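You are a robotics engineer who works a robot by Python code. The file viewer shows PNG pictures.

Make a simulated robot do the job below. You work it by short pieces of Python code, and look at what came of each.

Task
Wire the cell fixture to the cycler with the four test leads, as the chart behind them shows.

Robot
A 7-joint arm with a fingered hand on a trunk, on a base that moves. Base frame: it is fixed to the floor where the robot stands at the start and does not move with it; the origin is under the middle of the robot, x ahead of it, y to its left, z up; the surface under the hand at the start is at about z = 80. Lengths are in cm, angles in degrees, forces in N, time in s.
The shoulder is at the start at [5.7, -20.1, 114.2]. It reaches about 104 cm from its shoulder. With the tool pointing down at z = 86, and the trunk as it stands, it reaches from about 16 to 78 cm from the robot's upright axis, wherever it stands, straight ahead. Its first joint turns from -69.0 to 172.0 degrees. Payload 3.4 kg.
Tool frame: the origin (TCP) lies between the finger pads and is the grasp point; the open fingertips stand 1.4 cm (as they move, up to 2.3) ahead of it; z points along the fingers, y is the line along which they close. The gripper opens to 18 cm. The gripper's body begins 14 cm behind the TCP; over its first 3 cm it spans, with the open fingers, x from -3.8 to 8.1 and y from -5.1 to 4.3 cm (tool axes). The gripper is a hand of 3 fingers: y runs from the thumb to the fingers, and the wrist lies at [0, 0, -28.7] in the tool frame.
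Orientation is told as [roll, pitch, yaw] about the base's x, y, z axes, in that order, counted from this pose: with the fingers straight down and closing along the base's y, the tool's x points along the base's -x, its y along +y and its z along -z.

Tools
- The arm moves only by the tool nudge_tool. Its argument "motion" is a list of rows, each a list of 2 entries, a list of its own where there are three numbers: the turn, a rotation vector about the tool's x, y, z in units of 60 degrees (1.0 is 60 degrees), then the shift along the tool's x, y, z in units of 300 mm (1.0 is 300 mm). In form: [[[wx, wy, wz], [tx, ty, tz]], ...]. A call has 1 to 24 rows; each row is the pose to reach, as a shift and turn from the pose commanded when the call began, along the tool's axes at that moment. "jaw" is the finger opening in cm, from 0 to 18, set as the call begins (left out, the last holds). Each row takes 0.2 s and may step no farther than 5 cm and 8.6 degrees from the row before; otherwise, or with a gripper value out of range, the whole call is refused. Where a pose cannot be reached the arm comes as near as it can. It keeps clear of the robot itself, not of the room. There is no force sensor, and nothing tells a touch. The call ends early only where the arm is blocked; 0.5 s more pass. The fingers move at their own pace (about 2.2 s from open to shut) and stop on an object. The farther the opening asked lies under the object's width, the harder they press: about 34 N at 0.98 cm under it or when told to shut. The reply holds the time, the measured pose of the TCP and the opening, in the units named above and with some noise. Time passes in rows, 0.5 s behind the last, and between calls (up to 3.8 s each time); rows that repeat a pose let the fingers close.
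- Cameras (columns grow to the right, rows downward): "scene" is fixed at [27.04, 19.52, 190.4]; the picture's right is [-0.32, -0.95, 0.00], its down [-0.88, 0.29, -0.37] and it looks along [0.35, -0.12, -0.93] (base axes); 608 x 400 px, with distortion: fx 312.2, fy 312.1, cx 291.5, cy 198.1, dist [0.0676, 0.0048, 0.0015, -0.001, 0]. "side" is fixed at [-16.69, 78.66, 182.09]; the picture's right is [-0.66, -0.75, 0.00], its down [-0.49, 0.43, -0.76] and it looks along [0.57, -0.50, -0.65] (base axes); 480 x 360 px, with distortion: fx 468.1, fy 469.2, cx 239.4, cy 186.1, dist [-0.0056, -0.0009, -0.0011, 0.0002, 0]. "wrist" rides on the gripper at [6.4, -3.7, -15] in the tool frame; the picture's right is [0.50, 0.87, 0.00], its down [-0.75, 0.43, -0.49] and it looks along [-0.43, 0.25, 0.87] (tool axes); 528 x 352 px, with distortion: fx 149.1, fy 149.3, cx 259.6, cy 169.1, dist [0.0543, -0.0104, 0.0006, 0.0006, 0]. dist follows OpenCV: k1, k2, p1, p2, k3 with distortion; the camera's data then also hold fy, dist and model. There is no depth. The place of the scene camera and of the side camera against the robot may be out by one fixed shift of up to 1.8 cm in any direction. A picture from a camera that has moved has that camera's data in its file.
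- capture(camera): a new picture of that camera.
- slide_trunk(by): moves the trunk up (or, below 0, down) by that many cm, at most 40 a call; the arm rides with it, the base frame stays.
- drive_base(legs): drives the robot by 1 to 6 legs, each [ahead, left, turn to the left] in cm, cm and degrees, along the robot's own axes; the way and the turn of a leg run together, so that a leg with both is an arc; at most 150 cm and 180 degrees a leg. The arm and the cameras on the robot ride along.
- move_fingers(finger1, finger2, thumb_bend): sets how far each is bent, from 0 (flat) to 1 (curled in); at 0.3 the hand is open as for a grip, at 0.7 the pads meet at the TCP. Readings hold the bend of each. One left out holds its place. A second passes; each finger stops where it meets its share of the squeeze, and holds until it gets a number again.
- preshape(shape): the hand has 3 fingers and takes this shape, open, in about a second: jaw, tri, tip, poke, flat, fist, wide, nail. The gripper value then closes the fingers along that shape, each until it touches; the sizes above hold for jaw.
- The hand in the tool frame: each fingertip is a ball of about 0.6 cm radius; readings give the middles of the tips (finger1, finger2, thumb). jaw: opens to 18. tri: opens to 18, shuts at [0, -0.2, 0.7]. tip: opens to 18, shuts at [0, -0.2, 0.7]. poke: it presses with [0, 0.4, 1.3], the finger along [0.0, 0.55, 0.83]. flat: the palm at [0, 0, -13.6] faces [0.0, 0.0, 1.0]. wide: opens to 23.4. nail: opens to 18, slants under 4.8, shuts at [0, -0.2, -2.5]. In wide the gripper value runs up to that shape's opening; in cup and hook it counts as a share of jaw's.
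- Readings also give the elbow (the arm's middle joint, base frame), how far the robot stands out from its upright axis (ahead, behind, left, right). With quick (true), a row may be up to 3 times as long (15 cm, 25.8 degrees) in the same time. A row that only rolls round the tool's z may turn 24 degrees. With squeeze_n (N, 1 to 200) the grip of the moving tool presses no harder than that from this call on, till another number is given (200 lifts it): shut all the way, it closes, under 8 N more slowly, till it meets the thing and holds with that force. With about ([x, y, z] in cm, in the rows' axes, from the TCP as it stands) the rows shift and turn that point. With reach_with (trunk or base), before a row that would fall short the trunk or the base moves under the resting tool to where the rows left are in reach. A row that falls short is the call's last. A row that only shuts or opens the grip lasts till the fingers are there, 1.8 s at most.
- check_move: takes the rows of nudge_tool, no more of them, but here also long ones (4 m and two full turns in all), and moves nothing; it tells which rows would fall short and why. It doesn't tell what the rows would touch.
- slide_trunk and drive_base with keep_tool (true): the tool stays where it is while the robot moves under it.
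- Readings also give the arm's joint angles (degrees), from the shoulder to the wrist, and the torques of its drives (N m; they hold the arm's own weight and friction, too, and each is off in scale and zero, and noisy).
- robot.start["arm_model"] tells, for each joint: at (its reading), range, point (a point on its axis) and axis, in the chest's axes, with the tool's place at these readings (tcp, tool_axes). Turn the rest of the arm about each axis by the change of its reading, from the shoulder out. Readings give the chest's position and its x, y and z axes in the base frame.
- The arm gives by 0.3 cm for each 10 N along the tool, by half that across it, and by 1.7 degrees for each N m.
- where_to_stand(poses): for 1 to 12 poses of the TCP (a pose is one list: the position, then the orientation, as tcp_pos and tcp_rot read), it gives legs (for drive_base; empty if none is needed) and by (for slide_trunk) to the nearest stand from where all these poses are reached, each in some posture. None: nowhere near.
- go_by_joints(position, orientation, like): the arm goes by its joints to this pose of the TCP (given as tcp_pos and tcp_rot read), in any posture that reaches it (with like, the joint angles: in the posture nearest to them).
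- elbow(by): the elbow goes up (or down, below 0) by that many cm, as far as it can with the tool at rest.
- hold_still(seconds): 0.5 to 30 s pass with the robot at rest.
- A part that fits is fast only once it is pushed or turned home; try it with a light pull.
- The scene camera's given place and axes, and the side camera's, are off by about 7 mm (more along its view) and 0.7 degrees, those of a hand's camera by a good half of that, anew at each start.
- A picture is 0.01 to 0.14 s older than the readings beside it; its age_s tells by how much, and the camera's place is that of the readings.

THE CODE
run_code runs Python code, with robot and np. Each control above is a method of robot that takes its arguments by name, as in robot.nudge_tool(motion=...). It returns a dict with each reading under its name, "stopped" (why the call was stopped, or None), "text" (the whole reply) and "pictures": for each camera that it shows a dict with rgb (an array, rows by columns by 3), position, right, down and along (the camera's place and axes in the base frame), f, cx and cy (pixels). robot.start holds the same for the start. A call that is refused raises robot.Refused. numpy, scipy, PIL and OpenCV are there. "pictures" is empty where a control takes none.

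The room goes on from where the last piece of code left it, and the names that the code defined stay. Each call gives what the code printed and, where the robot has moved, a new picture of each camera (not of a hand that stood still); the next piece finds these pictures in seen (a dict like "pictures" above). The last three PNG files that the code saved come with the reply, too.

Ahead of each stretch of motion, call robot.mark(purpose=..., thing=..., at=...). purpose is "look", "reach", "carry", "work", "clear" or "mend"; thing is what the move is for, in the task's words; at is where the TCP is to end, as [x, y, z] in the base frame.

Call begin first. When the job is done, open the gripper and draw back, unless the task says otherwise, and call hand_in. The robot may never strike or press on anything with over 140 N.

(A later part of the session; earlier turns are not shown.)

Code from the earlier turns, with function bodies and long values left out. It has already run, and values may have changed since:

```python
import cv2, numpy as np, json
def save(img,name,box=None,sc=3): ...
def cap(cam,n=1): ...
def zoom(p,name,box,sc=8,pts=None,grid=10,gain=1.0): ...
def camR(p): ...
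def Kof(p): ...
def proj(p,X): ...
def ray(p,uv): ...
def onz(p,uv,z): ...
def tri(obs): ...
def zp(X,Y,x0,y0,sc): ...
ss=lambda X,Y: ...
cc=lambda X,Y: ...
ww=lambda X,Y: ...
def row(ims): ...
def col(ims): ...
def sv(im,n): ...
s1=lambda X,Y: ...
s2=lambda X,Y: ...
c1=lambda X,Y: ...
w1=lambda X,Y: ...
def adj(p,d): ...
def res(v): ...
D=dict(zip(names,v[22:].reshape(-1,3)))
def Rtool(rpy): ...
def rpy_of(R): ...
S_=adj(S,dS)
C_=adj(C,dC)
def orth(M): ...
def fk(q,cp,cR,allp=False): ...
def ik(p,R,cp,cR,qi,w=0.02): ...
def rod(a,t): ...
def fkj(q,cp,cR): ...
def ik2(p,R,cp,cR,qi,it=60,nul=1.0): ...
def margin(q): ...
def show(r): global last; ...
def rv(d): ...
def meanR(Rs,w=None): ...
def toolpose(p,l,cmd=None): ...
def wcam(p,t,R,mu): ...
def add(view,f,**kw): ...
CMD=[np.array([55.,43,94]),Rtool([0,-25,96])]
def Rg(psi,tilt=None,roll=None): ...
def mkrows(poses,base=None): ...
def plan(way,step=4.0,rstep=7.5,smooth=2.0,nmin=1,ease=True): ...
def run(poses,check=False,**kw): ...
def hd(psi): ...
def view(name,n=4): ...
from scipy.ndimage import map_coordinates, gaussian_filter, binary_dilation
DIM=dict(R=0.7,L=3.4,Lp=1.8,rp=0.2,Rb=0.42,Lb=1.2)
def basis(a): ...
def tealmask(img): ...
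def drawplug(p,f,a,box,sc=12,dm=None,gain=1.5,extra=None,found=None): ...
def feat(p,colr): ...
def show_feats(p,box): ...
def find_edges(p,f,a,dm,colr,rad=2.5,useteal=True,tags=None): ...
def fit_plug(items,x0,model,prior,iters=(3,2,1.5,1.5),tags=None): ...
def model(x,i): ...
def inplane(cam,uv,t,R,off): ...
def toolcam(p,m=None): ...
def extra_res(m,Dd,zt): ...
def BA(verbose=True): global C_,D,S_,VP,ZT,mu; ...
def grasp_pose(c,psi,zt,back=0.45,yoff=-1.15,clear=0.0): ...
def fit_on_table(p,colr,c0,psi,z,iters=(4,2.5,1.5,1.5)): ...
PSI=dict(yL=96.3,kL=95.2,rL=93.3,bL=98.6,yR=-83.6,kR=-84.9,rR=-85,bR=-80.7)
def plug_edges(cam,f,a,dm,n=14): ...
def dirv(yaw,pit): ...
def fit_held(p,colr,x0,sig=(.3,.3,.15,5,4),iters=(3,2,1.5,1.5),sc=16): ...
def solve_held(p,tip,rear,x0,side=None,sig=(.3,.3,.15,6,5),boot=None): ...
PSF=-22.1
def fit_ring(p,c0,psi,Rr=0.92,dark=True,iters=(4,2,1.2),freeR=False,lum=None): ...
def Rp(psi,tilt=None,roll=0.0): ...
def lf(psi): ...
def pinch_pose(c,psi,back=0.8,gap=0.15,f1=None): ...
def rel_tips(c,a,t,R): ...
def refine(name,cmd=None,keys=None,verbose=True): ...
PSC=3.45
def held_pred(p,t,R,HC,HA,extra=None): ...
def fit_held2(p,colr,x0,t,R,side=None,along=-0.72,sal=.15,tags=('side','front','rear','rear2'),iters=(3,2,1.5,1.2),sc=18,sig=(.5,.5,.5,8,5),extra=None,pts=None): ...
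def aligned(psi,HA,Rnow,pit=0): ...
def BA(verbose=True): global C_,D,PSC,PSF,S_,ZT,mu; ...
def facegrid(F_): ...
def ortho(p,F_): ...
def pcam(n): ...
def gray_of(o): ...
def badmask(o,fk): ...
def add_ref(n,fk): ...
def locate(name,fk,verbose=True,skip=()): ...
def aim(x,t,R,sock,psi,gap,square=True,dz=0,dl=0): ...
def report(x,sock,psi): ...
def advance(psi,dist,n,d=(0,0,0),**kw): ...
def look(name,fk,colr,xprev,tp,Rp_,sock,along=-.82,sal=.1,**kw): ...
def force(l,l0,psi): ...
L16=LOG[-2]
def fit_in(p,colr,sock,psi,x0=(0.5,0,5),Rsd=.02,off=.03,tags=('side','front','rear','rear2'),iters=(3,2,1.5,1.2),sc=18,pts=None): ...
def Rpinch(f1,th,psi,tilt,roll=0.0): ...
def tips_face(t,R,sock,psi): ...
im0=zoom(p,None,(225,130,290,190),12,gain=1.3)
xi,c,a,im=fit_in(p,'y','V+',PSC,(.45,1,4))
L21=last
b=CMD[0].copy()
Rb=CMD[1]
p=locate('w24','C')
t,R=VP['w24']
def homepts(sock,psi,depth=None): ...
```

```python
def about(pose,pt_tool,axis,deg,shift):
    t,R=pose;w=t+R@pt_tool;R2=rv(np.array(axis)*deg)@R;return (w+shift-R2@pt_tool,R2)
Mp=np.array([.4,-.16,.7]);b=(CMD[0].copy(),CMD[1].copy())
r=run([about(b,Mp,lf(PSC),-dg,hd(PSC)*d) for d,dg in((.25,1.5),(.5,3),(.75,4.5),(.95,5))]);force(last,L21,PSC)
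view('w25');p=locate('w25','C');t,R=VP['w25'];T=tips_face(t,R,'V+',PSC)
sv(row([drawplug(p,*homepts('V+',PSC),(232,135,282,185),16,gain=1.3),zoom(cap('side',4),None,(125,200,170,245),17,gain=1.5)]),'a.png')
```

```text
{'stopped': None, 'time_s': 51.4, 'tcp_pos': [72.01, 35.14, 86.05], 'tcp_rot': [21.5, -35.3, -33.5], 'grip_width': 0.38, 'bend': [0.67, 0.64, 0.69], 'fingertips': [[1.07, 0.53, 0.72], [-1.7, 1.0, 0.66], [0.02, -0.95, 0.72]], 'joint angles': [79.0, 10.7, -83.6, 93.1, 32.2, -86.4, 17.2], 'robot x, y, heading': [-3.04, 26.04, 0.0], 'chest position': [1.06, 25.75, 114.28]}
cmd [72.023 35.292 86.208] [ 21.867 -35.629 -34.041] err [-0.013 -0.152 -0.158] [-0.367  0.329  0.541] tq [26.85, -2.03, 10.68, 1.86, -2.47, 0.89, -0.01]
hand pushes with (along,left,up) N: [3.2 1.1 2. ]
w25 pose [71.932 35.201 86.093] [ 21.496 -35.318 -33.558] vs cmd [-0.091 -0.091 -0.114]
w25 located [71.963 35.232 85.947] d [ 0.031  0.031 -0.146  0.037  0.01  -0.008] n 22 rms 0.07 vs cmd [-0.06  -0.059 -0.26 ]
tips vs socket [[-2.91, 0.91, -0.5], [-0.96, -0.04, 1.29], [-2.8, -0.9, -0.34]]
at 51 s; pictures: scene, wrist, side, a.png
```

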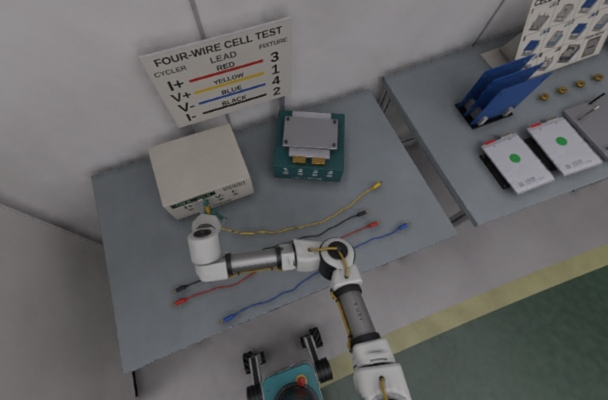

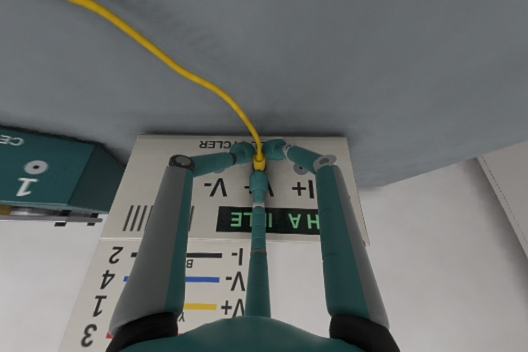

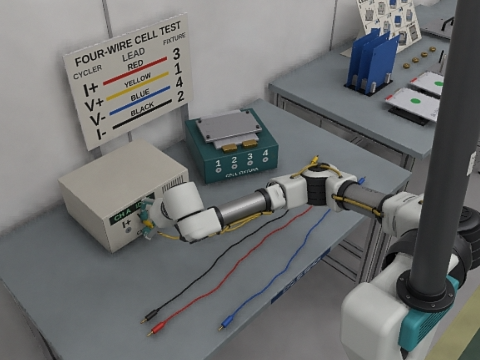

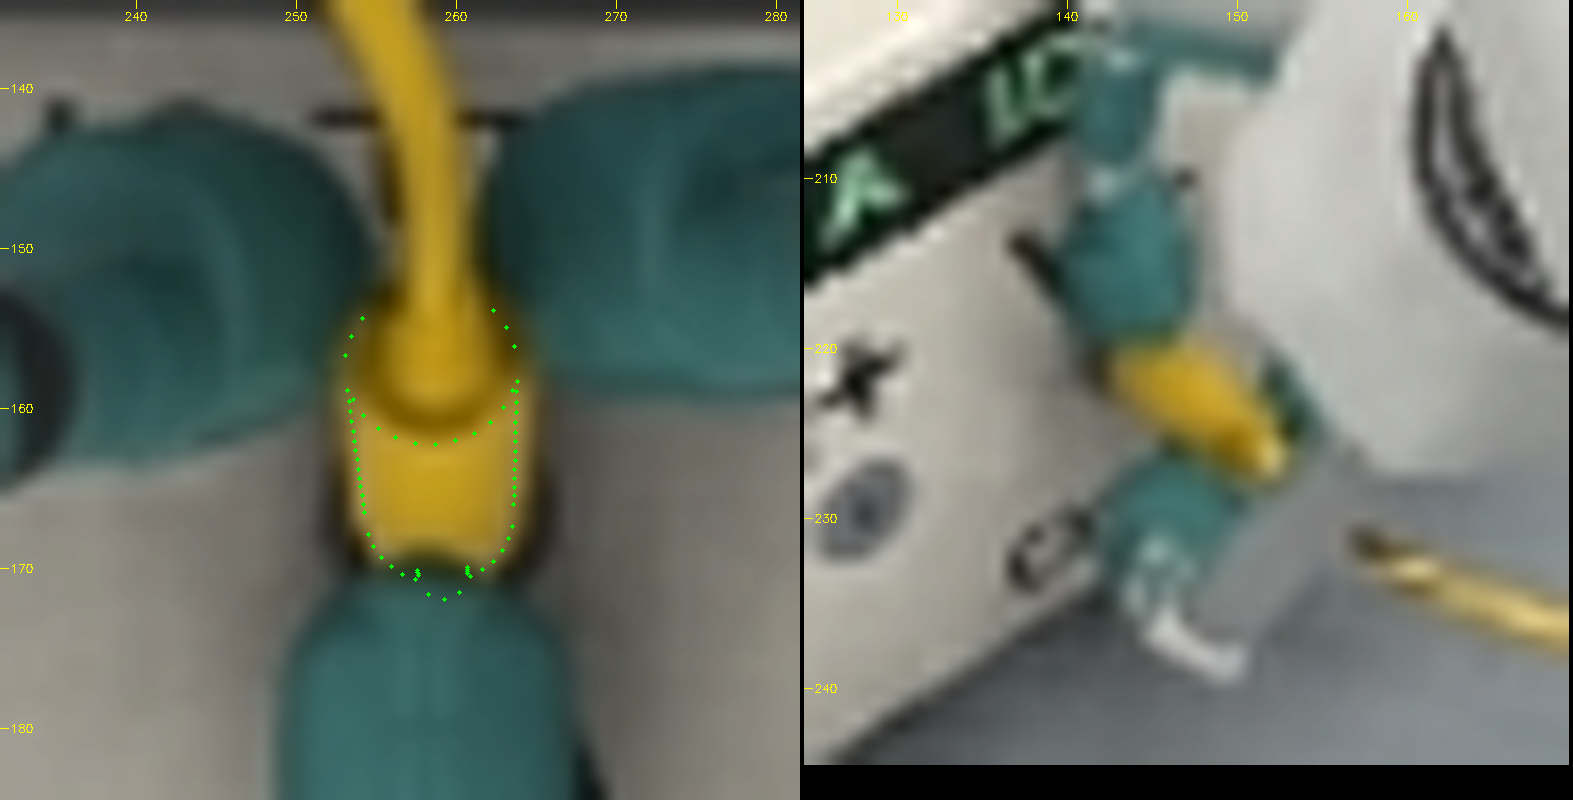

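```python
robot.mark(purpose='clear',thing='yellow plug in cycler V+',at=(CMD[0]-hd(PSC)*2.5+[0,0,3]).round(1).tolist())
r=show(robot.move_fingers(finger1=0.655,thumb_bend=0.648))
view('w26');p=locate('w26','C');t,R=VP['w26'];T=tips_face(t,R,'V+',PSC);im0=drawplug(p,*homepts('V+',PSC),(232,135,282,185),16,gain=1.3)
b=(CMD[0].copy(),CMD[1].copy())
r=run(plan([about(b,Mp,lf(PSC),2,-hd(PSC)*1.2+[0,0,1.0]),about(b,Mp,lf(PSC),8,-hd(PSC)*2.2+[0,0,3.2])],step=1.6,rstep=5,smooth=.5))
view('w27');p=locate('w27','C');t,R=VP['w27'];T=tips_face(t,R,'V+',PSC)
u=proj(p,D['V+']-hd(PSC)*1.5)[0]
sv(row([im0,drawplug(p,*homepts('V+',PSC),(u[0]-25,u[1]-25,u[0]+25,u[1]+25),16,gain=1.3)]),'a.png')
sS=cap('side',5);sv(drawplug(dict(S_,rgb=sS['rgb']),*homepts('V+',PSC),(125,200,170,245),20,gain=1.5),'b.png')
```

```text
{'stopped': None, 'time_s': 52.8, 'tcp_pos': [72.0, 35.23, 86.13], 'tcp_rot': [21.7, -35.6, -33.7], 'grip_width': 1.77, 'bend': [0.65, 0.63, 0.64], 'fingertips': [[1.51, 0.89, 0.83], [-1.74, 1.08, 0.73], [0.01, -2.13, 0.8]], 'joint angles': [78.9, 10.8, -83.8, 93.4, 31.6, -86.4, 17.5], 'robot x, y, heading': [-3.03, 26.04, 0.0], 'chest position': [1.05, 25.76, 114.28]}
w26 pose [71.977 35.238 86.128] [ 21.778 -35.7   -33.732] vs cmd [-0.045 -0.053 -0.08 ]
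w26 located [71.978 35.261 86.077] d [ 0.001  0.023 -0.051  0.037  0.008 -0.011] n 30 rms 0.08 vs cmd [-0.045 -0.03  -0.13 ]
tips vs socket [[-2.96, 1.46, -0.6], [-0.84, 0.04, 1.43], [-3.17, -1.9, -0.62]]
{'stopped': None, 'time_s': 54.1, 'tcp_pos': [70.0, 35.0, 89.63], 'tcp_rot': [16.5, -29.1, -31.1], 'grip_width': 1.81, 'bend': [0.65, 0.63, 0.64], 'fingertips': [[1.47, 0.85, 0.67], [-1.92, 1.08, 0.74], [0.05, -2.08, 0.79]], 'joint angles': [82.3, 9.7, -78.0, 93.8, 42.8, -93.6, 13.9], 'robot x, y, heading': [-3.03, 26.04, 0.0], 'chest position': [1.11, 25.8, 114.28]}
cmd [69.94  35.172 89.419] [ 16.321 -29.139 -31.064] err [ 0.06  -0.172  0.211] [ 0.179  0.039 -0.036] tq [24.43, -2.73, 8.93, 1.96, -1.01, 0.08, -0.06]
w27 pose [69.924 35.057 89.605] [ 16.545 -29.084 -31.148] vs cmd [-0.016 -0.114  0.186]
w27 located [69.95  35.085 89.482] d [ 0.026  0.028 -0.123  0.193  0.     0.035] n 33 rms 0.09 vs cmd [ 0.009 -0.086  0.062]
tips vs socket [[-5.23, 1.36, 2.98], [-2.65, -0.12, 4.62], [-5.4, -1.89, 2.83]]
at 54 s; pictures: scene, wrist, side, a.png, b.png
```

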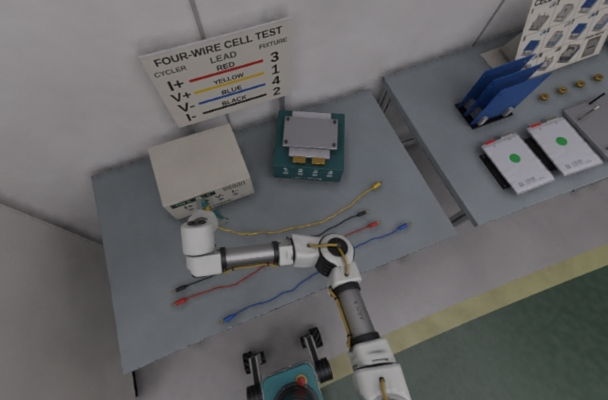

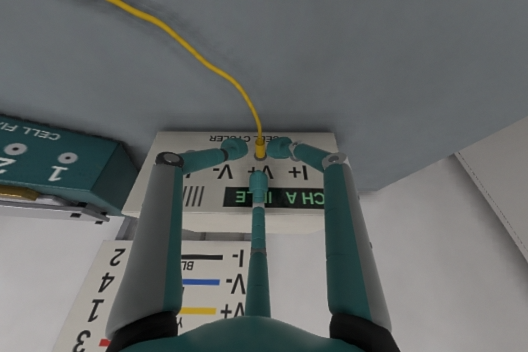

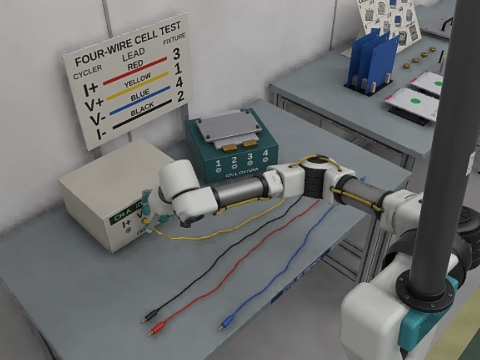

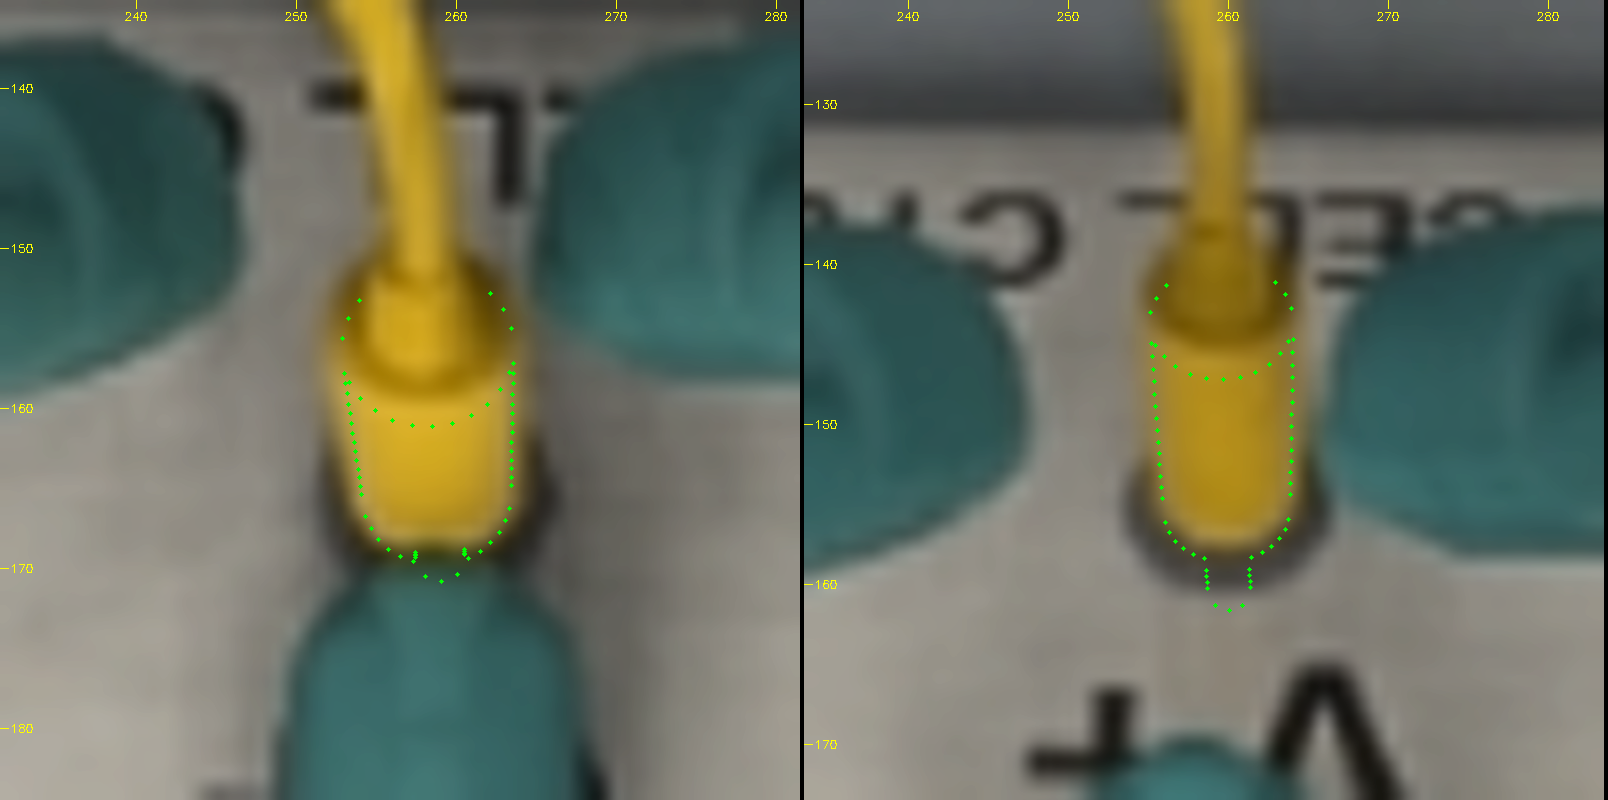

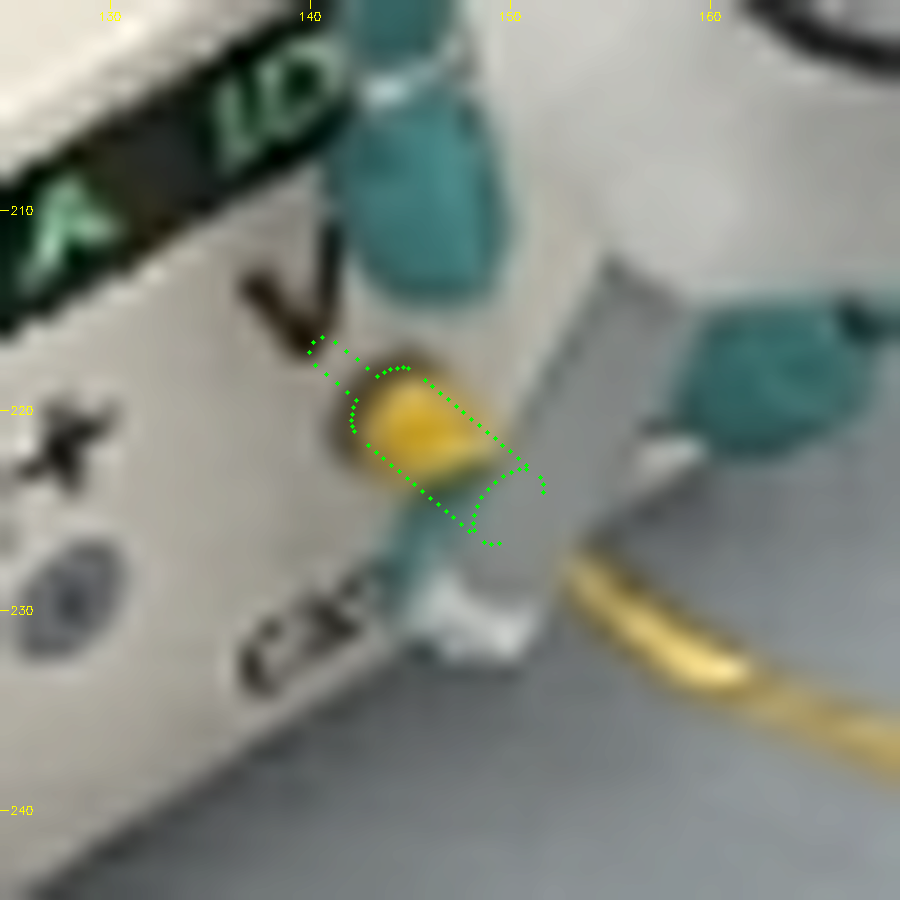

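```python
def fit_gap(items,sock,psi,Lsd=.1,L0=3.0):
    def model(x,i):
        a=dirv(psi+x[1],x[2]);return D[sock]+lf(psi)*x[4]+np.array([0,0,x[5]])-a*x[0],a,dict(DIM,R=x[3],L=x[6])
    x0=np.r_[.1,0,1,.62,0,0,L0]
    x,sd,E,o=fit_plug(items,x0,model,lambda x:(x-x0)/np.array([1,5,3,.03,.02,.02,Lsd]),(3,2,1.5,1.2),tags=('side','front','rear','rear2'))
    print('gap,yaw,pitch,R,off,L',x,'sd',sd,'cost',round(o.cost,1));ims=[]
    for i,(p,c_) in enumerate(items):
        f,a,dm=model(x,i);u=proj(p,f-a*1.5)[0];ims.append(drawplug(p,f,a,(u[0]-18,u[1]-18,u[0]+18,u[1]+18),20,dm=dm,found=E[i][1][E[i][0]]))
    return x,ims
xg,ims=fit_gap([(pcam('w26'),'y'),(pcam('w27'),'y')],'V+',PSC,Lsd=.5)
xg,ims=fit_gap([(pcam('w26'),'y'),(pcam('w27'),'y')],'V+',PSC,Lsd=.03)
sv(row(ims),'a.png')
# plug size again from broadside views
items=[(pcam('w3'),'b'),(pcam('w4'),'b'),(pcam('w2'),'b')]
def model(x,i):
    dm=dict(DIM,R=x[0],L=x[1],Lp=x[2],rp=x[3]);c=x[4:7];a=hd(x[7]);return c+a*dm['L']/2,a,dm
x,sd,E,o=fit_plug(items,np.r_[.62,3,1.8,.2,D['bL'],98.5],model,lambda x:(x[4:7]-D['bL'])/.1);print(x,sd)
f,a,dm=model(x,1);p=items[1][0]
Gd=f+np.arange(-5,2.3,.01)[None,:,None]*a+np.arange(1.2,-1.2,-.01)[:,None,None]*np.cross(a,ray(p,proj(p,x[4:7])[0]))/np.linalg.norm(np.cross(a,ray(p,proj(p,x[4:7])[0])))
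uv=proj(p,Gd.reshape(-1,3)).reshape(*Gd.shape[:2],2).astype(np.float32);im=np.clip(cv2.remap(p['fl'].astype(np.float32),uv[...,0],uv[...,1],cv2.INTER_CUBIC)*1.5,0,255).astype(np.uint8)
im=cv2.resize(im,None,fx=2,fy=2)
for k in range(0,15): cv2.line(im,(k*100,0),(k*100,12),(255,255,0),1)
sv(im,'b.png')
```

```text
gap,yaw,pitch,R,off,L [0.012 2.187 2.584 0.644 0.098 0.011 3.121] sd [0.064 0.454 1.169 0.009 0.017 0.024 0.114] cost 51.4
gap,yaw,pitch,R,off,L [0.035 2.39  3.666 0.648 0.102 0.015 3.008] sd [0.058 0.445 0.709 0.008 0.017 0.027 0.03 ] cost 51.8
[ 0.705  2.89   1.762  0.214 35.54  37.557 80.698 98.522] [0.005 0.014 0.024 0.013 0.032 0.007 0.018 0.451]
at 54 s; pictures: a.png, b.png
```

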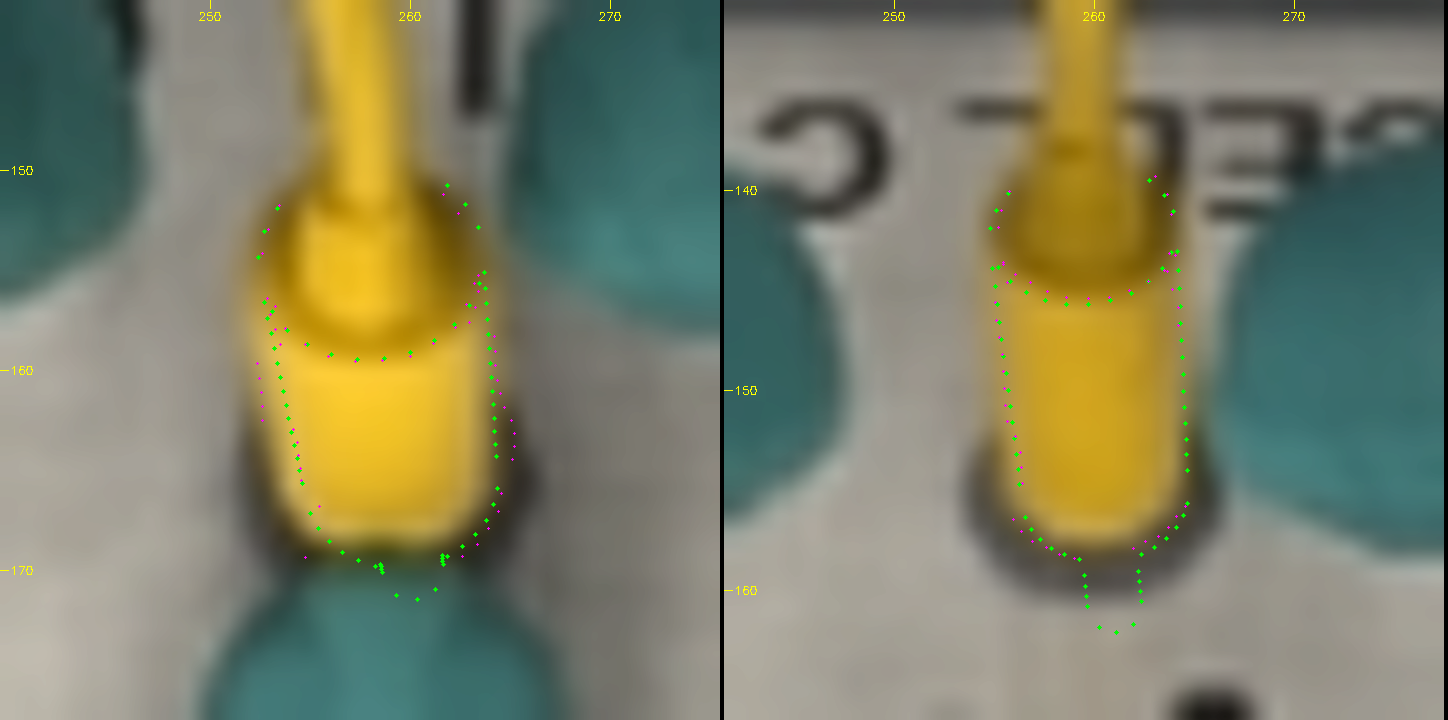

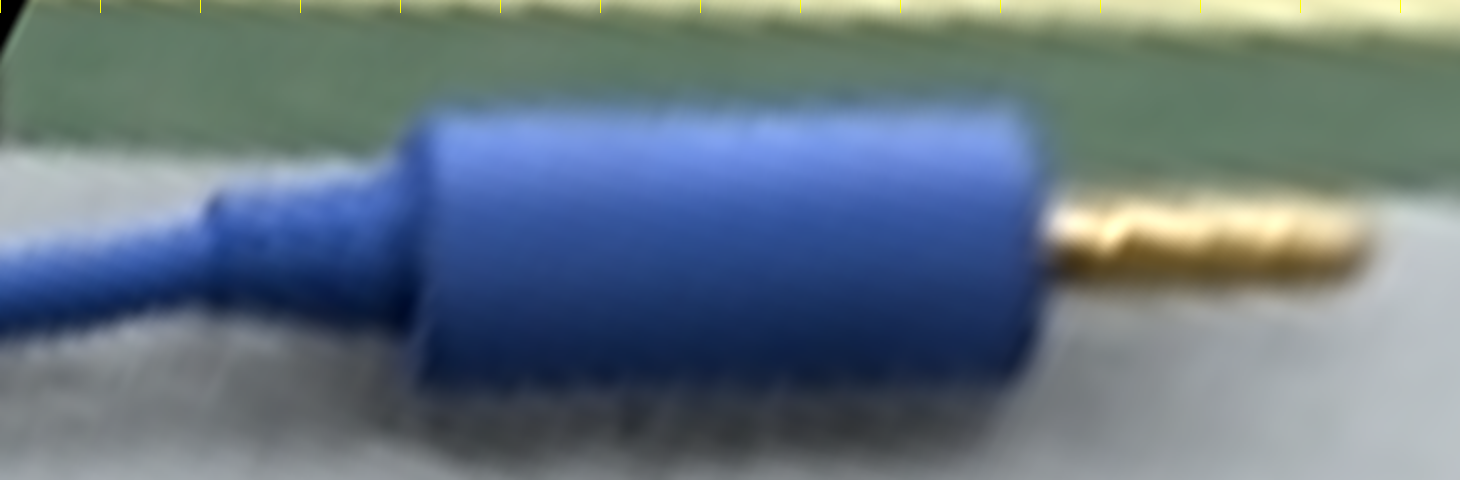

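```python
F1s=np.array([1.19,.69,.75]);THs=np.array([0,-1.37,.80]);Ms=(F1s+THs)/2
Rs=Rpinch(F1s,THs,PSC,47)
w=D['V+']-hd(PSC)*2.45-lf(PSC)*.02+[0,0,-.1];t2=w-Rs@Ms
robot.mark(purpose='work',thing='press yellow plug home in cycler V+',at=t2.round(1).tolist())
r=show(robot.move_fingers(finger2=0.675))
ps=plan([(t2-hd(PSC)*.7+[0,0,1.4],Rs),(t2+hd(PSC)*.03,Rs)],step=1.5,rstep=6,smooth=.5);tx=run(ps,check=True)
r=run(ps,squeeze_n=24);L28=last
view('w28');p=locate('w28','C');t,R=VP['w28'];T=tips_face(t,R,'V+',PSC)
u=proj(p,D['V+']-hd(PSC)*1.5)[0]
sv(drawplug(p,*homepts('V+',PSC),(u[0]-25,u[1]-25,u[0]+25,u[1]+25),16,gain=1.3),'a.png')
```

```text
{'stopped': None, 'time_s': 55.0, 'tcp_pos': [70.0, 35.01, 89.64], 'tcp_rot': [16.5, -29.1, -31.1], 'grip_width': 1.77, 'bend': [0.65, 0.67, 0.64], 'fingertips': [[1.56, 0.92, 0.73], [-1.21, 0.58, 0.67], [0.0, -2.03, 0.79]], 'joint angles': [82.3, 9.7, -78.1, 93.8, 42.8, -93.6, 13.9], 'robot x, y, heading': [-3.03, 26.04, 0.0], 'chest position': [1.1, 25.8, 114.28]}
every row is in reach
fingertips at the last pose, as now bent (base frame): [[72.1, 36.9, 85.2], [73.7, 35.3, 86.9], [72.3, 33.6, 85.1]]
{'stopped': None, 'time_s': 56.4, 'tcp_pos': [72.26, 35.31, 86.53], 'tcp_rot': [27.4, -39.7, -37.4], 'grip_width': 1.77, 'bend': [0.65, 0.67, 0.64], 'fingertips': [[1.56, 0.92, 0.73], [-1.21, 0.58, 0.67], [0.0, -2.03, 0.79]], 'joint angles': [77.5, 12.2, -86.0, 95.8, 24.2, -84.5, 21.5], 'robot x, y, heading': [-3.03, 26.04, 0.0], 'chest position': [1.1, 26.0, 114.32]}
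cmd [72.326 35.304 86.372] [ 27.399 -39.825 -37.329] err [-0.066  0.006  0.158] [ 0.001  0.125 -0.071] tq [23.18, -2.51, 8.44, 2.03, -1.28, 0.22, -0.1]
w28 pose [72.199 35.307 86.469] [ 27.468 -39.718 -37.556] vs cmd [-0.127  0.003  0.098]
w28 located [72.209 35.289 86.379] d [ 0.011 -0.018 -0.091  0.052  0.011  0.015] n 30 rms 0.06 vs cmd [-0.116 -0.016  0.007]
tips vs socket [[-2.68, 1.55, -0.23], [-1.24, -0.14, 1.46], [-2.78, -1.79, -0.32]]
at 56 s; pictures: scene, wrist, side, a.png
```

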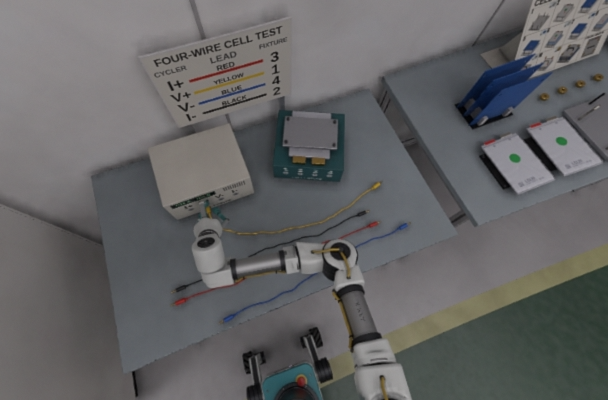

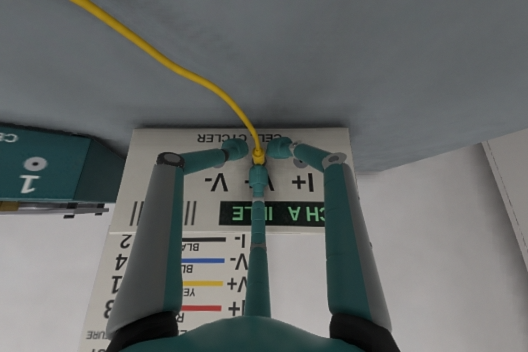

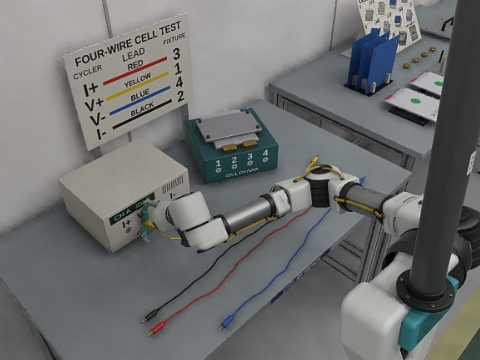

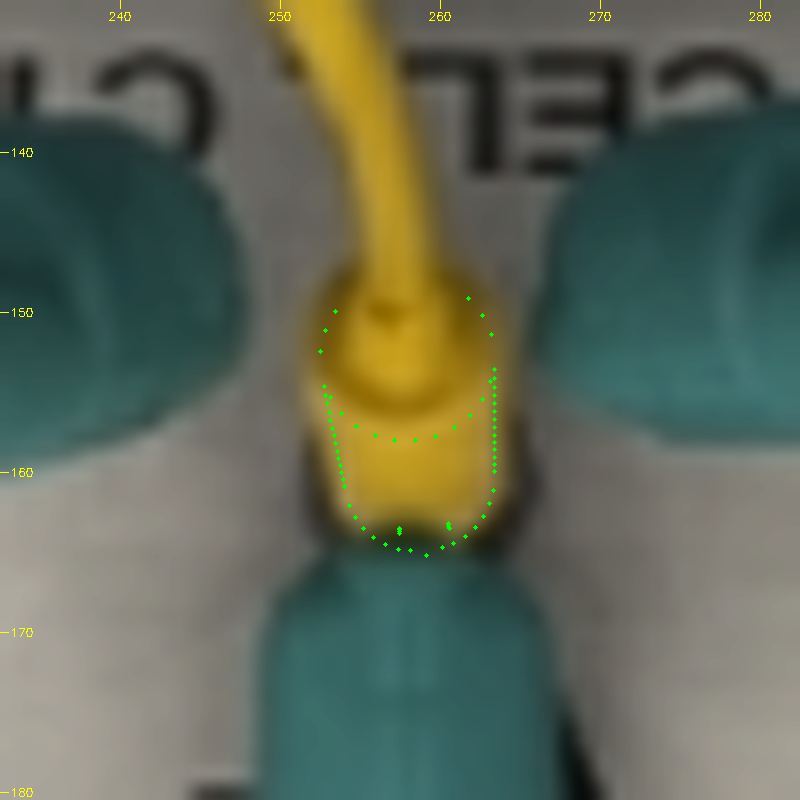

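```python
r=show(robot.move_fingers(finger1=0.72,thumb_bend=0.72));force(last,L28,PSC)
def lookhome(name,fk,sock):
    psi=PSC if fk=='C' else PSF
    view(name);p=locate(name,fk);t,R=VP[name];T=tips_face(t,R,sock,psi);u=proj(p,D[sock]-hd(psi)*1.5)[0]
    return drawplug(p,*homepts(sock,psi),(u[0]-20,u[1]-20,u[0]+20,u[1]+20),16,gain=1.3),T
im1,T=lookhome('w29','C','V+')
r=advance(PSC,0.5,2);force(last,L28,PSC)
im2,T=lookhome('w30','C','V+')
sv(row([im1,im2]),'a.png')
```

```text
{'stopped': None, 'time_s': 57.4, 'tcp_pos': [72.08, 35.06, 86.35], 'tcp_rot': [27.2, -39.8, -37.4], 'grip_width': 0.57, 'bend': [0.67, 0.66, 0.69], 'fingertips': [[0.95, 0.86, 0.81], [-1.17, 0.76, 0.78], [-0.05, -0.85, 0.85]], 'joint angles': [77.3, 12.4, -86.1, 96.1, 24.2, -84.5, 21.5], 'robot x, y, heading': [-3.04, 26.04, 0.0], 'chest position': [1.06, 25.97, 114.32]}
hand pushes with (along,left,up) N: [2.2 1.8 2.4]
w29 pose [72.01  35.094 86.274] [ 27.23  -39.767 -37.41 ] vs cmd [-0.315 -0.21  -0.098]
w29 located [72.098 35.127 86.237] d [ 0.088  0.034 -0.037  0.082  0.023 -0.006] n 27 rms 0.07 vs cmd [-0.228 -0.177 -0.135]
tips vs socket [[-2.41, 1.03, -0.06], [-1.23, -0.12, 1.28], [-2.41, -0.95, -0.05]]
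{'stopped': None, 'time_s': 58.4, 'tcp_pos': [72.2, 35.23, 86.24], 'tcp_rot': [27.1, -39.6, -37.2], 'grip_width': 0.56, 'bend': [0.67, 0.67, 0.69], 'fingertips': [[1.04, 0.8, 0.81], [-1.19, 0.7, 0.81], [0.0, -0.98, 0.78]], 'joint angles': [77.5, 12.0, -86.0, 95.2, 24.5, -84.2, 21.1], 'robot x, y, heading': [-3.04, 26.04, 0.0], 'chest position': [1.04, 25.7, 114.45]}
cmd [72.825 35.333 86.372] [ 27.399 -39.825 -37.329] err [-0.625 -0.103 -0.132] [-0.299  0.225  0.129] tq [27.47, -2.59, 11.13, 0.44, -2.99, 1.46, -0.12]
hand pushes with (along,left,up) N: [9.8 2.9 1.9]
w30 pose [72.238 35.277 86.316] [ 27.094 -39.641 -37.192] vs cmd [-0.587 -0.056 -0.056]
w30 located [72.294 35.272 86.254] d [ 0.056 -0.004 -0.062  0.077  0.018 -0.02 ] n 27 rms 0.07 vs cmd [-0.531 -0.06  -0.118]
tips vs socket [[-2.29, 1.16, -0.12], [-1.02, -0.05, 1.26], [-2.34, -0.9, -0.07]]
at 58 s; pictures: scene, wrist, side, a.png
```

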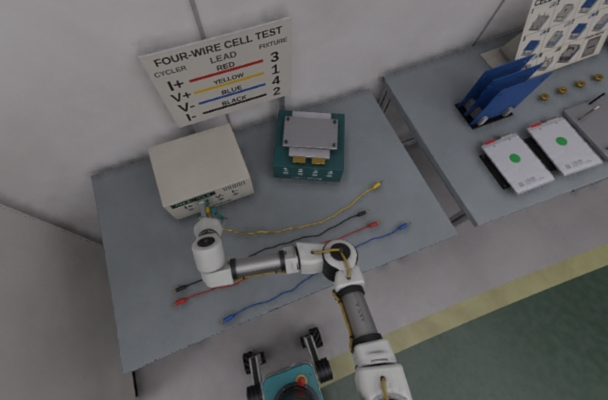

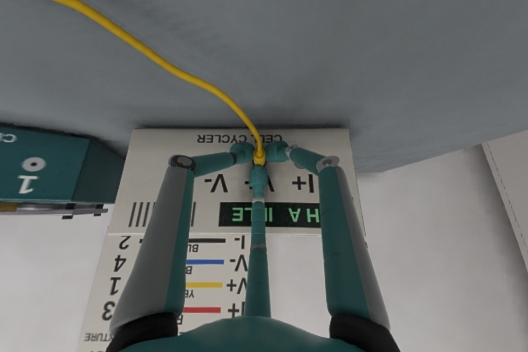

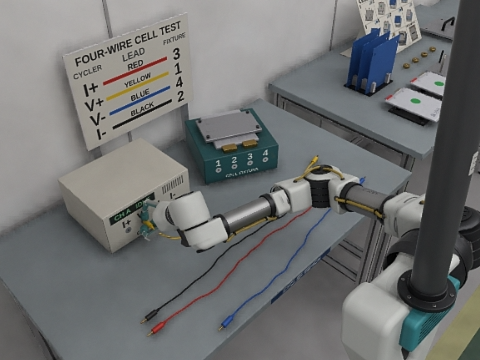

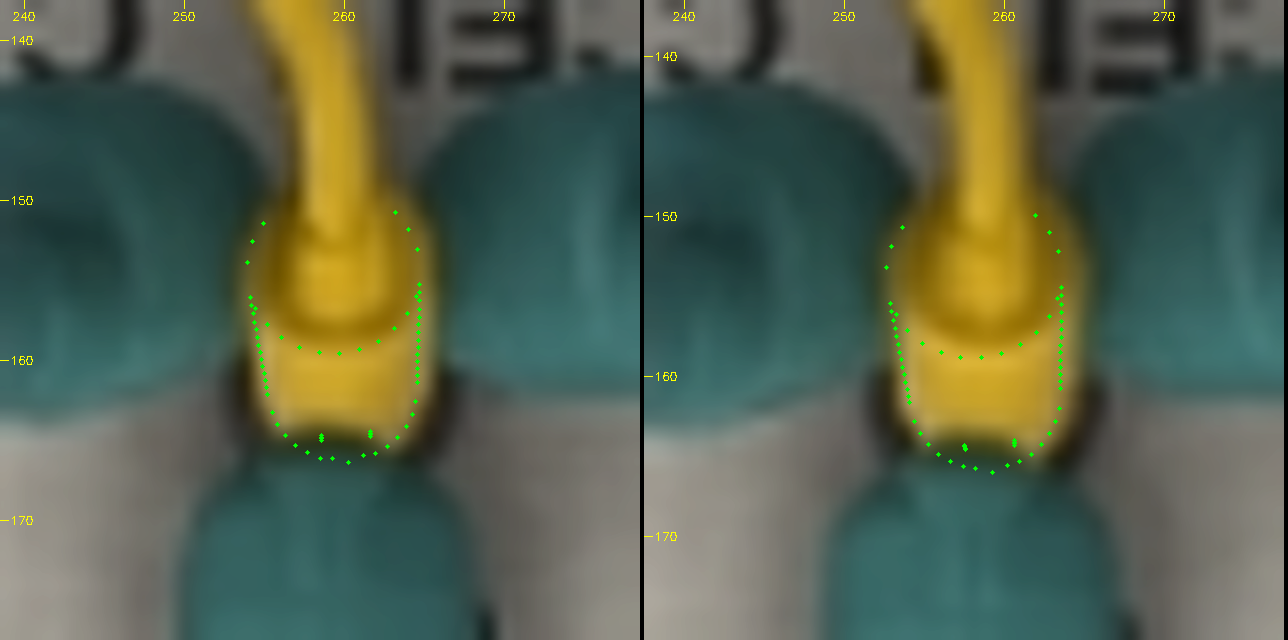

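```python
r=advance(PSC,-0.85,2);force(last,L28,PSC)
im1,T=lookhome('w31','C','V+')
sv(im1,'a.png')
```

```text
{'stopped': None, 'time_s': 59.2, 'tcp_pos': [72.07, 35.16, 86.22], 'tcp_rot': [27.3, -39.8, -37.5], 'grip_width': 0.57, 'bend': [0.67, 0.66, 0.69], 'fingertips': [[0.93, 0.94, 0.81], [-1.31, 0.75, 0.69], [0.02, -0.96, 0.71]], 'joint angles': [77.2, 12.4, -86.0, 96.1, 23.8, -84.7, 21.5], 'robot x, y, heading': [-3.02, 26.05, 0.0], 'chest position': [1.02, 25.74, 114.39]}
cmd [71.976 35.284 86.372] [ 27.399 -39.825 -37.329] err [ 0.094 -0.124 -0.152] [-0.099  0.025 -0.171] tq [23.56, -4.15, 9.41, 4.16, -1.48, 0.8, 0.01]
hand pushes with (along,left,up) N: [-2.4  2.   2.4]
w31 pose [72.051 35.134 86.197] [ 27.39  -39.836 -37.564] vs cmd [ 0.075 -0.15  -0.175]
w31 located [72.097 35.16  86.194] d [ 0.046  0.026 -0.003  0.113  0.021  0.022] n 27 rms 0.07 vs cmd [ 0.121 -0.124 -0.178]
tips vs socket [[-2.37, 1.12, -0.06], [-1.22, -0.17, 1.39], [-2.59, -0.97, -0.09]]
at 59 s; pictures: scene, wrist, side, a.png
```

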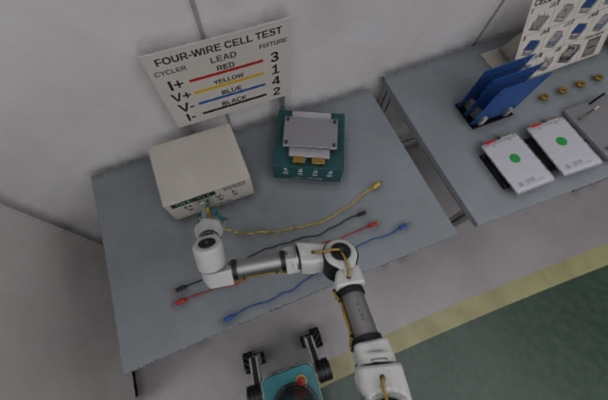

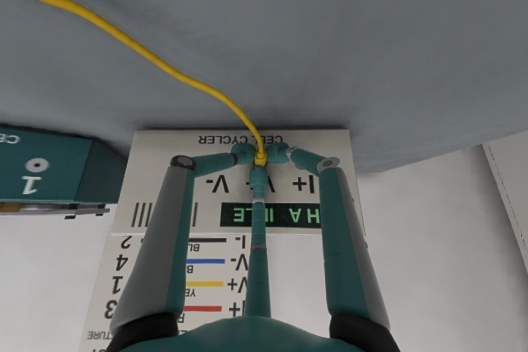

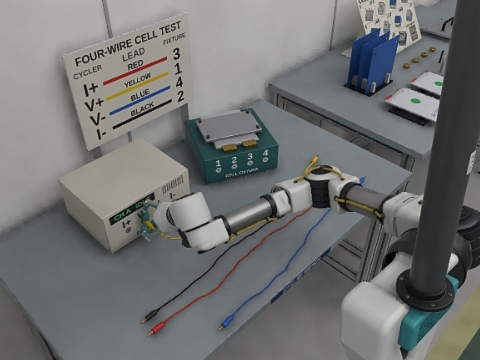

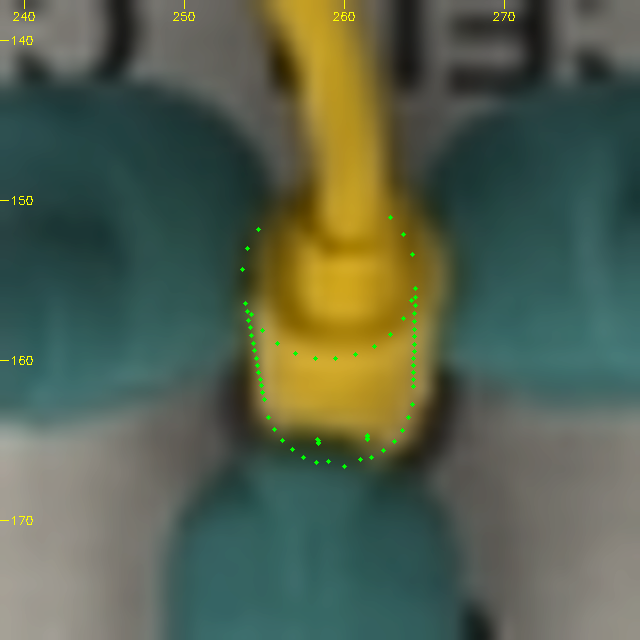

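```python
DIM.update(R=0.68,L=3.0,Lp=1.78);STIP=DIM['L']/2+DIM['Lp'];ZP=80.68
def blob(p,cam,colr,u0,win=9):
    """centre and heading of a plug lying on the bench, by matching a drawn silhouette"""
    q=dict(cam,fl=p['fl'],rgb=p['rgb']);Fm=feat(q,colr);x0,y0=int(u0[0])-win-4,int(u0[1])-win-4;n=2*win+9
    return q,Fm[y0:y0+n,x0:x0+n],x0,y0
def sil(cam,c,psi,x0,y0,n,blur):
    SS=6;m=np.zeros((n*SS,n*SS),np.uint8);a=hd(psi);l=lf(psi);th=np.linspace(0,2*np.pi,20,endpoint=False);ring=np.outer(np.cos(th),l)+np.outer(np.sin(th),[0,0,1.])
    for (s0,r0),(s1,r1) in(((1.5,.7),(-1.5,.7)),((-1.5,.42),(-2.5,.3)),((-2.5,.22),(-5,.22))):
        uv=proj(cam,np.vstack([c+a*s0+ring*r0,c+a*s1+ring*r1]));h=cv2.convexHull((((uv-[x0,y0]+.5)*SS-.5)*16).round().astype(np.int32))
        cv2.fillConvexPoly(m,h,255,cv2.LINE_AA,4)
    return gaussian_filter(cv2.resize(m.astype(np.float32)/255,(n,n),interpolation=cv2.INTER_AREA),blur)
from scipy.optimize import minimize
def find_plug(colr,c0,psi0,cams=('scene','side'),pics=None,verbose=True):
    pics=pics or {k:cap(k,4) for k in cams};dat=[]
    for k in cams:
        cam=C_ if k=='scene' else S_;q,Fm,x0,y0=blob(pics[k],cam,colr,proj(cam,c0)[0]);dat.append((q,Fm,x0,y0))
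    def cost(x):
        e=0
        for q,Fm,x0,y0 in dat:
            m=sil(q,np.r_[x[:2],ZP],x[2]*10,x0,y0,len(Fm),.9);e-=np.corrcoef(m.ravel(),Fm.ravel())[0,1]
        return e/len(dat)
    best=min((minimize(cost,np.r_[c0[:2],(psi0+d)/10],method='Nelder-Mead',options=dict(xatol=.01,fatol=1e-5,initial_simplex=np.r_[c0[:2],(psi0+d)/10]+np.vstack([np.zeros(3),np.eye(3)*.6]))) for d in(-15,0,15)),key=lambda o:o.fun)
    c=np.r_[best.x[:2],ZP];psi=best.x[2]*10
    if verbose:print(colr,'plug at',c,'heading',round(psi,1),'ncc',round(-best.fun,3))
    ims=[]
    for q,Fm,x0,y0 in dat:
        u=proj(q,c)[0];ims.append(zoom(q,None,(u[0]-20,u[1]-16,u[0]+20,u[1]+16),10,pts=proj(q,[c+hd(psi)*k for k in(STIP,1.5,-1.5)]),gain=1.5))
    return c,psi,row(ims)
pics={k:cap(k,5) for k in('scene','side')}
cY,psY,im=find_plug('y',onz(C_,(376,186),ZP),-80,cams=('scene',),pics=pics)
for k in('kR','rR','bR'):find_plug(k[0],D[k],PSI[k],cams=('scene',),pics=pics);print('   was',D[k],PSI[k])
sv(im,'a.png')
TILT=50
F1s=np.array([1.19,.69,.76]);THs=np.array([0,-1.37,.80]);Ms=(F1s+THs)/2
cp=np.array(last['chest position']);cR=orth(np.array(last['chest axes']).T);qn=np.array(last['joint angles'])
for k,(w,psi) in dict(yR=(cY,psY),s1=(D['1']-hd(PSF)*2.4,PSF),kL=(D['kL'],95),Im=(D['I-']-hd(PSC)*2.4,PSC),kR=(D['kR'],-85),s2=(D['2']-hd(PSF)*2.4,PSF),rL=(D['rL'],93),Ip=(D['I+']-hd(PSC)*2.4,PSC),rR=(D['rR'],-85),bL=(D['bL'],98.5),bR=(D['bR'],-81),s4=(D['4']-hd(PSF)*2.4,PSF)).items():
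    R=Rpinch(F1s,THs,psi,TILT);q,e,el=ik2(w-R@Ms,R,cp,cR,qn if psi<50 else [83,24,-87,101,73,-51,-85]);print(k,q.round(0),round(e,2),el.round(0),(w-R@Ms-R[:,2]*28.7).round(0))
```

```text
y plug at [ 64.118 -27.547  80.68 ] heading -74.1 ncc 0.959
k plug at [ 55.352 -17.755  80.68 ] heading -87.2 ncc 0.897
   was [ 55.46  -18.237  80.603] -84.9
r plug at [ 50.149 -20.223  80.68 ] heading -86.4 ncc 0.979
   was [ 50.246 -20.541  80.612] -85
b plug at [ 46.098 -29.994  80.68 ] heading -79.2 ncc 0.986
   was [ 46.257 -30.72   80.603] -80.7
yR [ 79.  54. -92.  93.  34. -98.  59.] 0.0 [ 27. -23. 106.] [ 59.  -6. 100.]
s1 [ 77.  37. -85. 101.  23. -85.  31.] 0.0 [ 33. -15. 103.] [ 56.  14. 105.]
kL [ 69.  21. -77. 106.  79. -51. -79.] 0.0 [36. -5. 97.] [ 51.  28. 100.]
Im [ 75.  28. -85. 106.  21. -78.  19.] 0.0 [ 35.  -9. 101.] [ 51.  24. 105.]
kR [ 101.   47. -122.  109.   58. -106.   90.] 0.0 [ 31. -20. 115.] [ 54.   4. 100.]
s2 [ 75.  45. -83. 107.  22. -84.  29.] 0.0 [ 30. -19. 103.] [ 54.   9. 105.]
rL [ 66.  22. -79. 114.  69. -50. -68.] 0.0 [35. -6. 96.] [ 46.  29. 100.]
Ip [ 81.   6. -93.  90.  24. -82.  28.] 0.0 [ 40.   5. 103.] [ 50.  40. 105.]
rR [ 100.   56. -120.  118.   54. -109.   92.] 0.0 [ 27. -24. 114.] [ 49.   2. 100.]
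bL [ 61.  46. -77. 137.  74. -49. -75.] 0.0 [ 27. -19.  98.] [ 38.  16. 100.]
bR [  70.   74.  -90.  121.   34. -107.   72.] 0.0 [ 15. -30. 108.] [ 43.  -9. 100.]
s4 [ 68.  59. -76. 114.  22. -77.  25.] 0.0 [ 22. -25. 104.] [ 49.  -1. 105.]
at 59 s; pictures: a.png
```

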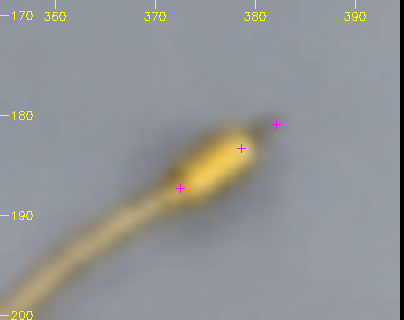

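```python
OPEN=dict(finger1=0.655,finger2=0.652,thumb_bend=0.657)
def pick_pose(c,psi,back=0.9,dz=0.0,tips=None):
    """tool pose with the open tips standing on the bench astride the plug; they close forward by about 0.13"""
    T=np.array(last['fingertips']) if tips is None else np.array(tips);R=Rpinch(F1s,THs,psi,TILT);m=(T[0]+T[2])/2
    w=np.array(c,float)-hd(psi)*(back+.13);low=min((R@T[0])[2],(R@T[2])[2]);t=w-R@m;t[2]=80.74+dz-low
    return t,R
TOPEN=[[1.53,.88,.72],[-1.55,.9,.72],[0,-1.78,.8]]
def retreat(psi):
    return [(CMD[0]-hd(psi)*.8+[0,0,1.3],CMD[1].copy()),(CMD[0]-hd(psi)*3.5+[0,0,5],CMD[1].copy())]
cY2=cY+hd(psY)*.3
tg,Rg_=pick_pose(cY2,psY,tips=TOPEN)
hov=tg+[0,0,4.5]-hd(psY)*.8
mid=(np.array([61,5,94.]),Rpinch(F1s,THs,-35,TILT))
way=retreat(PSC)+[mid,(hov+[-1.5,5,3],Rg_),(hov,Rg_)]
robot.mark(purpose='clear',thing='yellow plug in cycler V+',at=way[1][0].round(1).tolist())
r=show(robot.move_fingers(**OPEN))
def plan2(way,slow0=0,**kw):
    return plan(way,step=4.5,rstep=8,smooth=2.0,**kw)
ps=[(CMD[0]-hd(PSC)*.4+[0,0,.7],CMD[1].copy())]
keep=[CMD[0].copy(),CMD[1].copy()];CMD[0]=ps[0][0];ps+=plan2(way[1:]);CMD[0]=keep[0]
print(len(ps));tx=run(ps,check=True)
if 'every row' in tx:
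    robot.mark(purpose='reach',thing='yellow lead, fixture-end plug',at=tg.round(1).tolist())
    r=run(ps,squeeze_n=8)
    p=view('w32')
    c,psi,im=fit_on_table(p,'y',cY2,psY,ZP);sv(im,'a.png')
    sS=cap('side',5);sv(drawplug(dict(S_,rgb=sS['rgb']),*homepts('V+',PSC),(125,200,170,245),20,gain=1.5),'b.png')
```

```text
{'stopped': None, 'time_s': 60.3, 'tcp_pos': [72.0, 35.22, 86.45], 'tcp_rot': [27.5, -39.7, -37.5], 'grip_width': 1.66, 'bend': [0.65, 0.65, 0.65], 'fingertips': [[1.66, 0.93, 0.69], [-1.62, 0.97, 0.69], [0.0, -1.77, 0.7]], 'joint angles': [77.2, 12.3, -85.9, 96.3, 23.9, -84.8, 21.6], 'robot x, y, heading': [-3.03, 26.04, 0.0], 'chest position': [0.98, 25.88, 114.43]}
18
every row is in reach
fingertips at the last pose, as now bent (base frame): [[65.2, -25.6, 85.2], [64.2, -27.7, 87.4], [62.2, -26.4, 85.3]]
{'stopped': None, 'time_s': 64.9, 'tcp_pos': [63.73, -25.94, 86.62], 'tcp_rot': [30.2, -42.1, -116.3], 'grip_width': 1.55, 'bend': [0.65, 0.65, 0.65], 'fingertips': [[1.43, 0.87, 0.79], [-1.62, 0.97, 0.69], [0.0, -1.77, 0.7]], 'joint angles': [88.9, 54.4, -98.2, 98.4, 39.8, -102.9, 60.0], 'robot x, y, heading': [-3.03, 26.04, 0.0], 'chest position': [1.16, 25.54, 114.19]}
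cmd [ 63.714 -26.059  86.42 ] [  30.184  -41.969 -116.352] err [0.016 0.119 0.2  ] [ 0.016 -0.131  0.052] tq [20.79, 0.68, 9.47, -0.08, -1.07, -0.24, -0.15]
w32 pose [ 63.76  -25.92   86.564] [  30.267  -42.166 -116.373] vs cmd [0.046 0.139 0.144]
plug [ 64.269 -27.817 -71.697] sd [0.016 0.035 0.459] n 68 cost 43.4
at 65 s; pictures: scene, wrist, side, a.png, b.png
```

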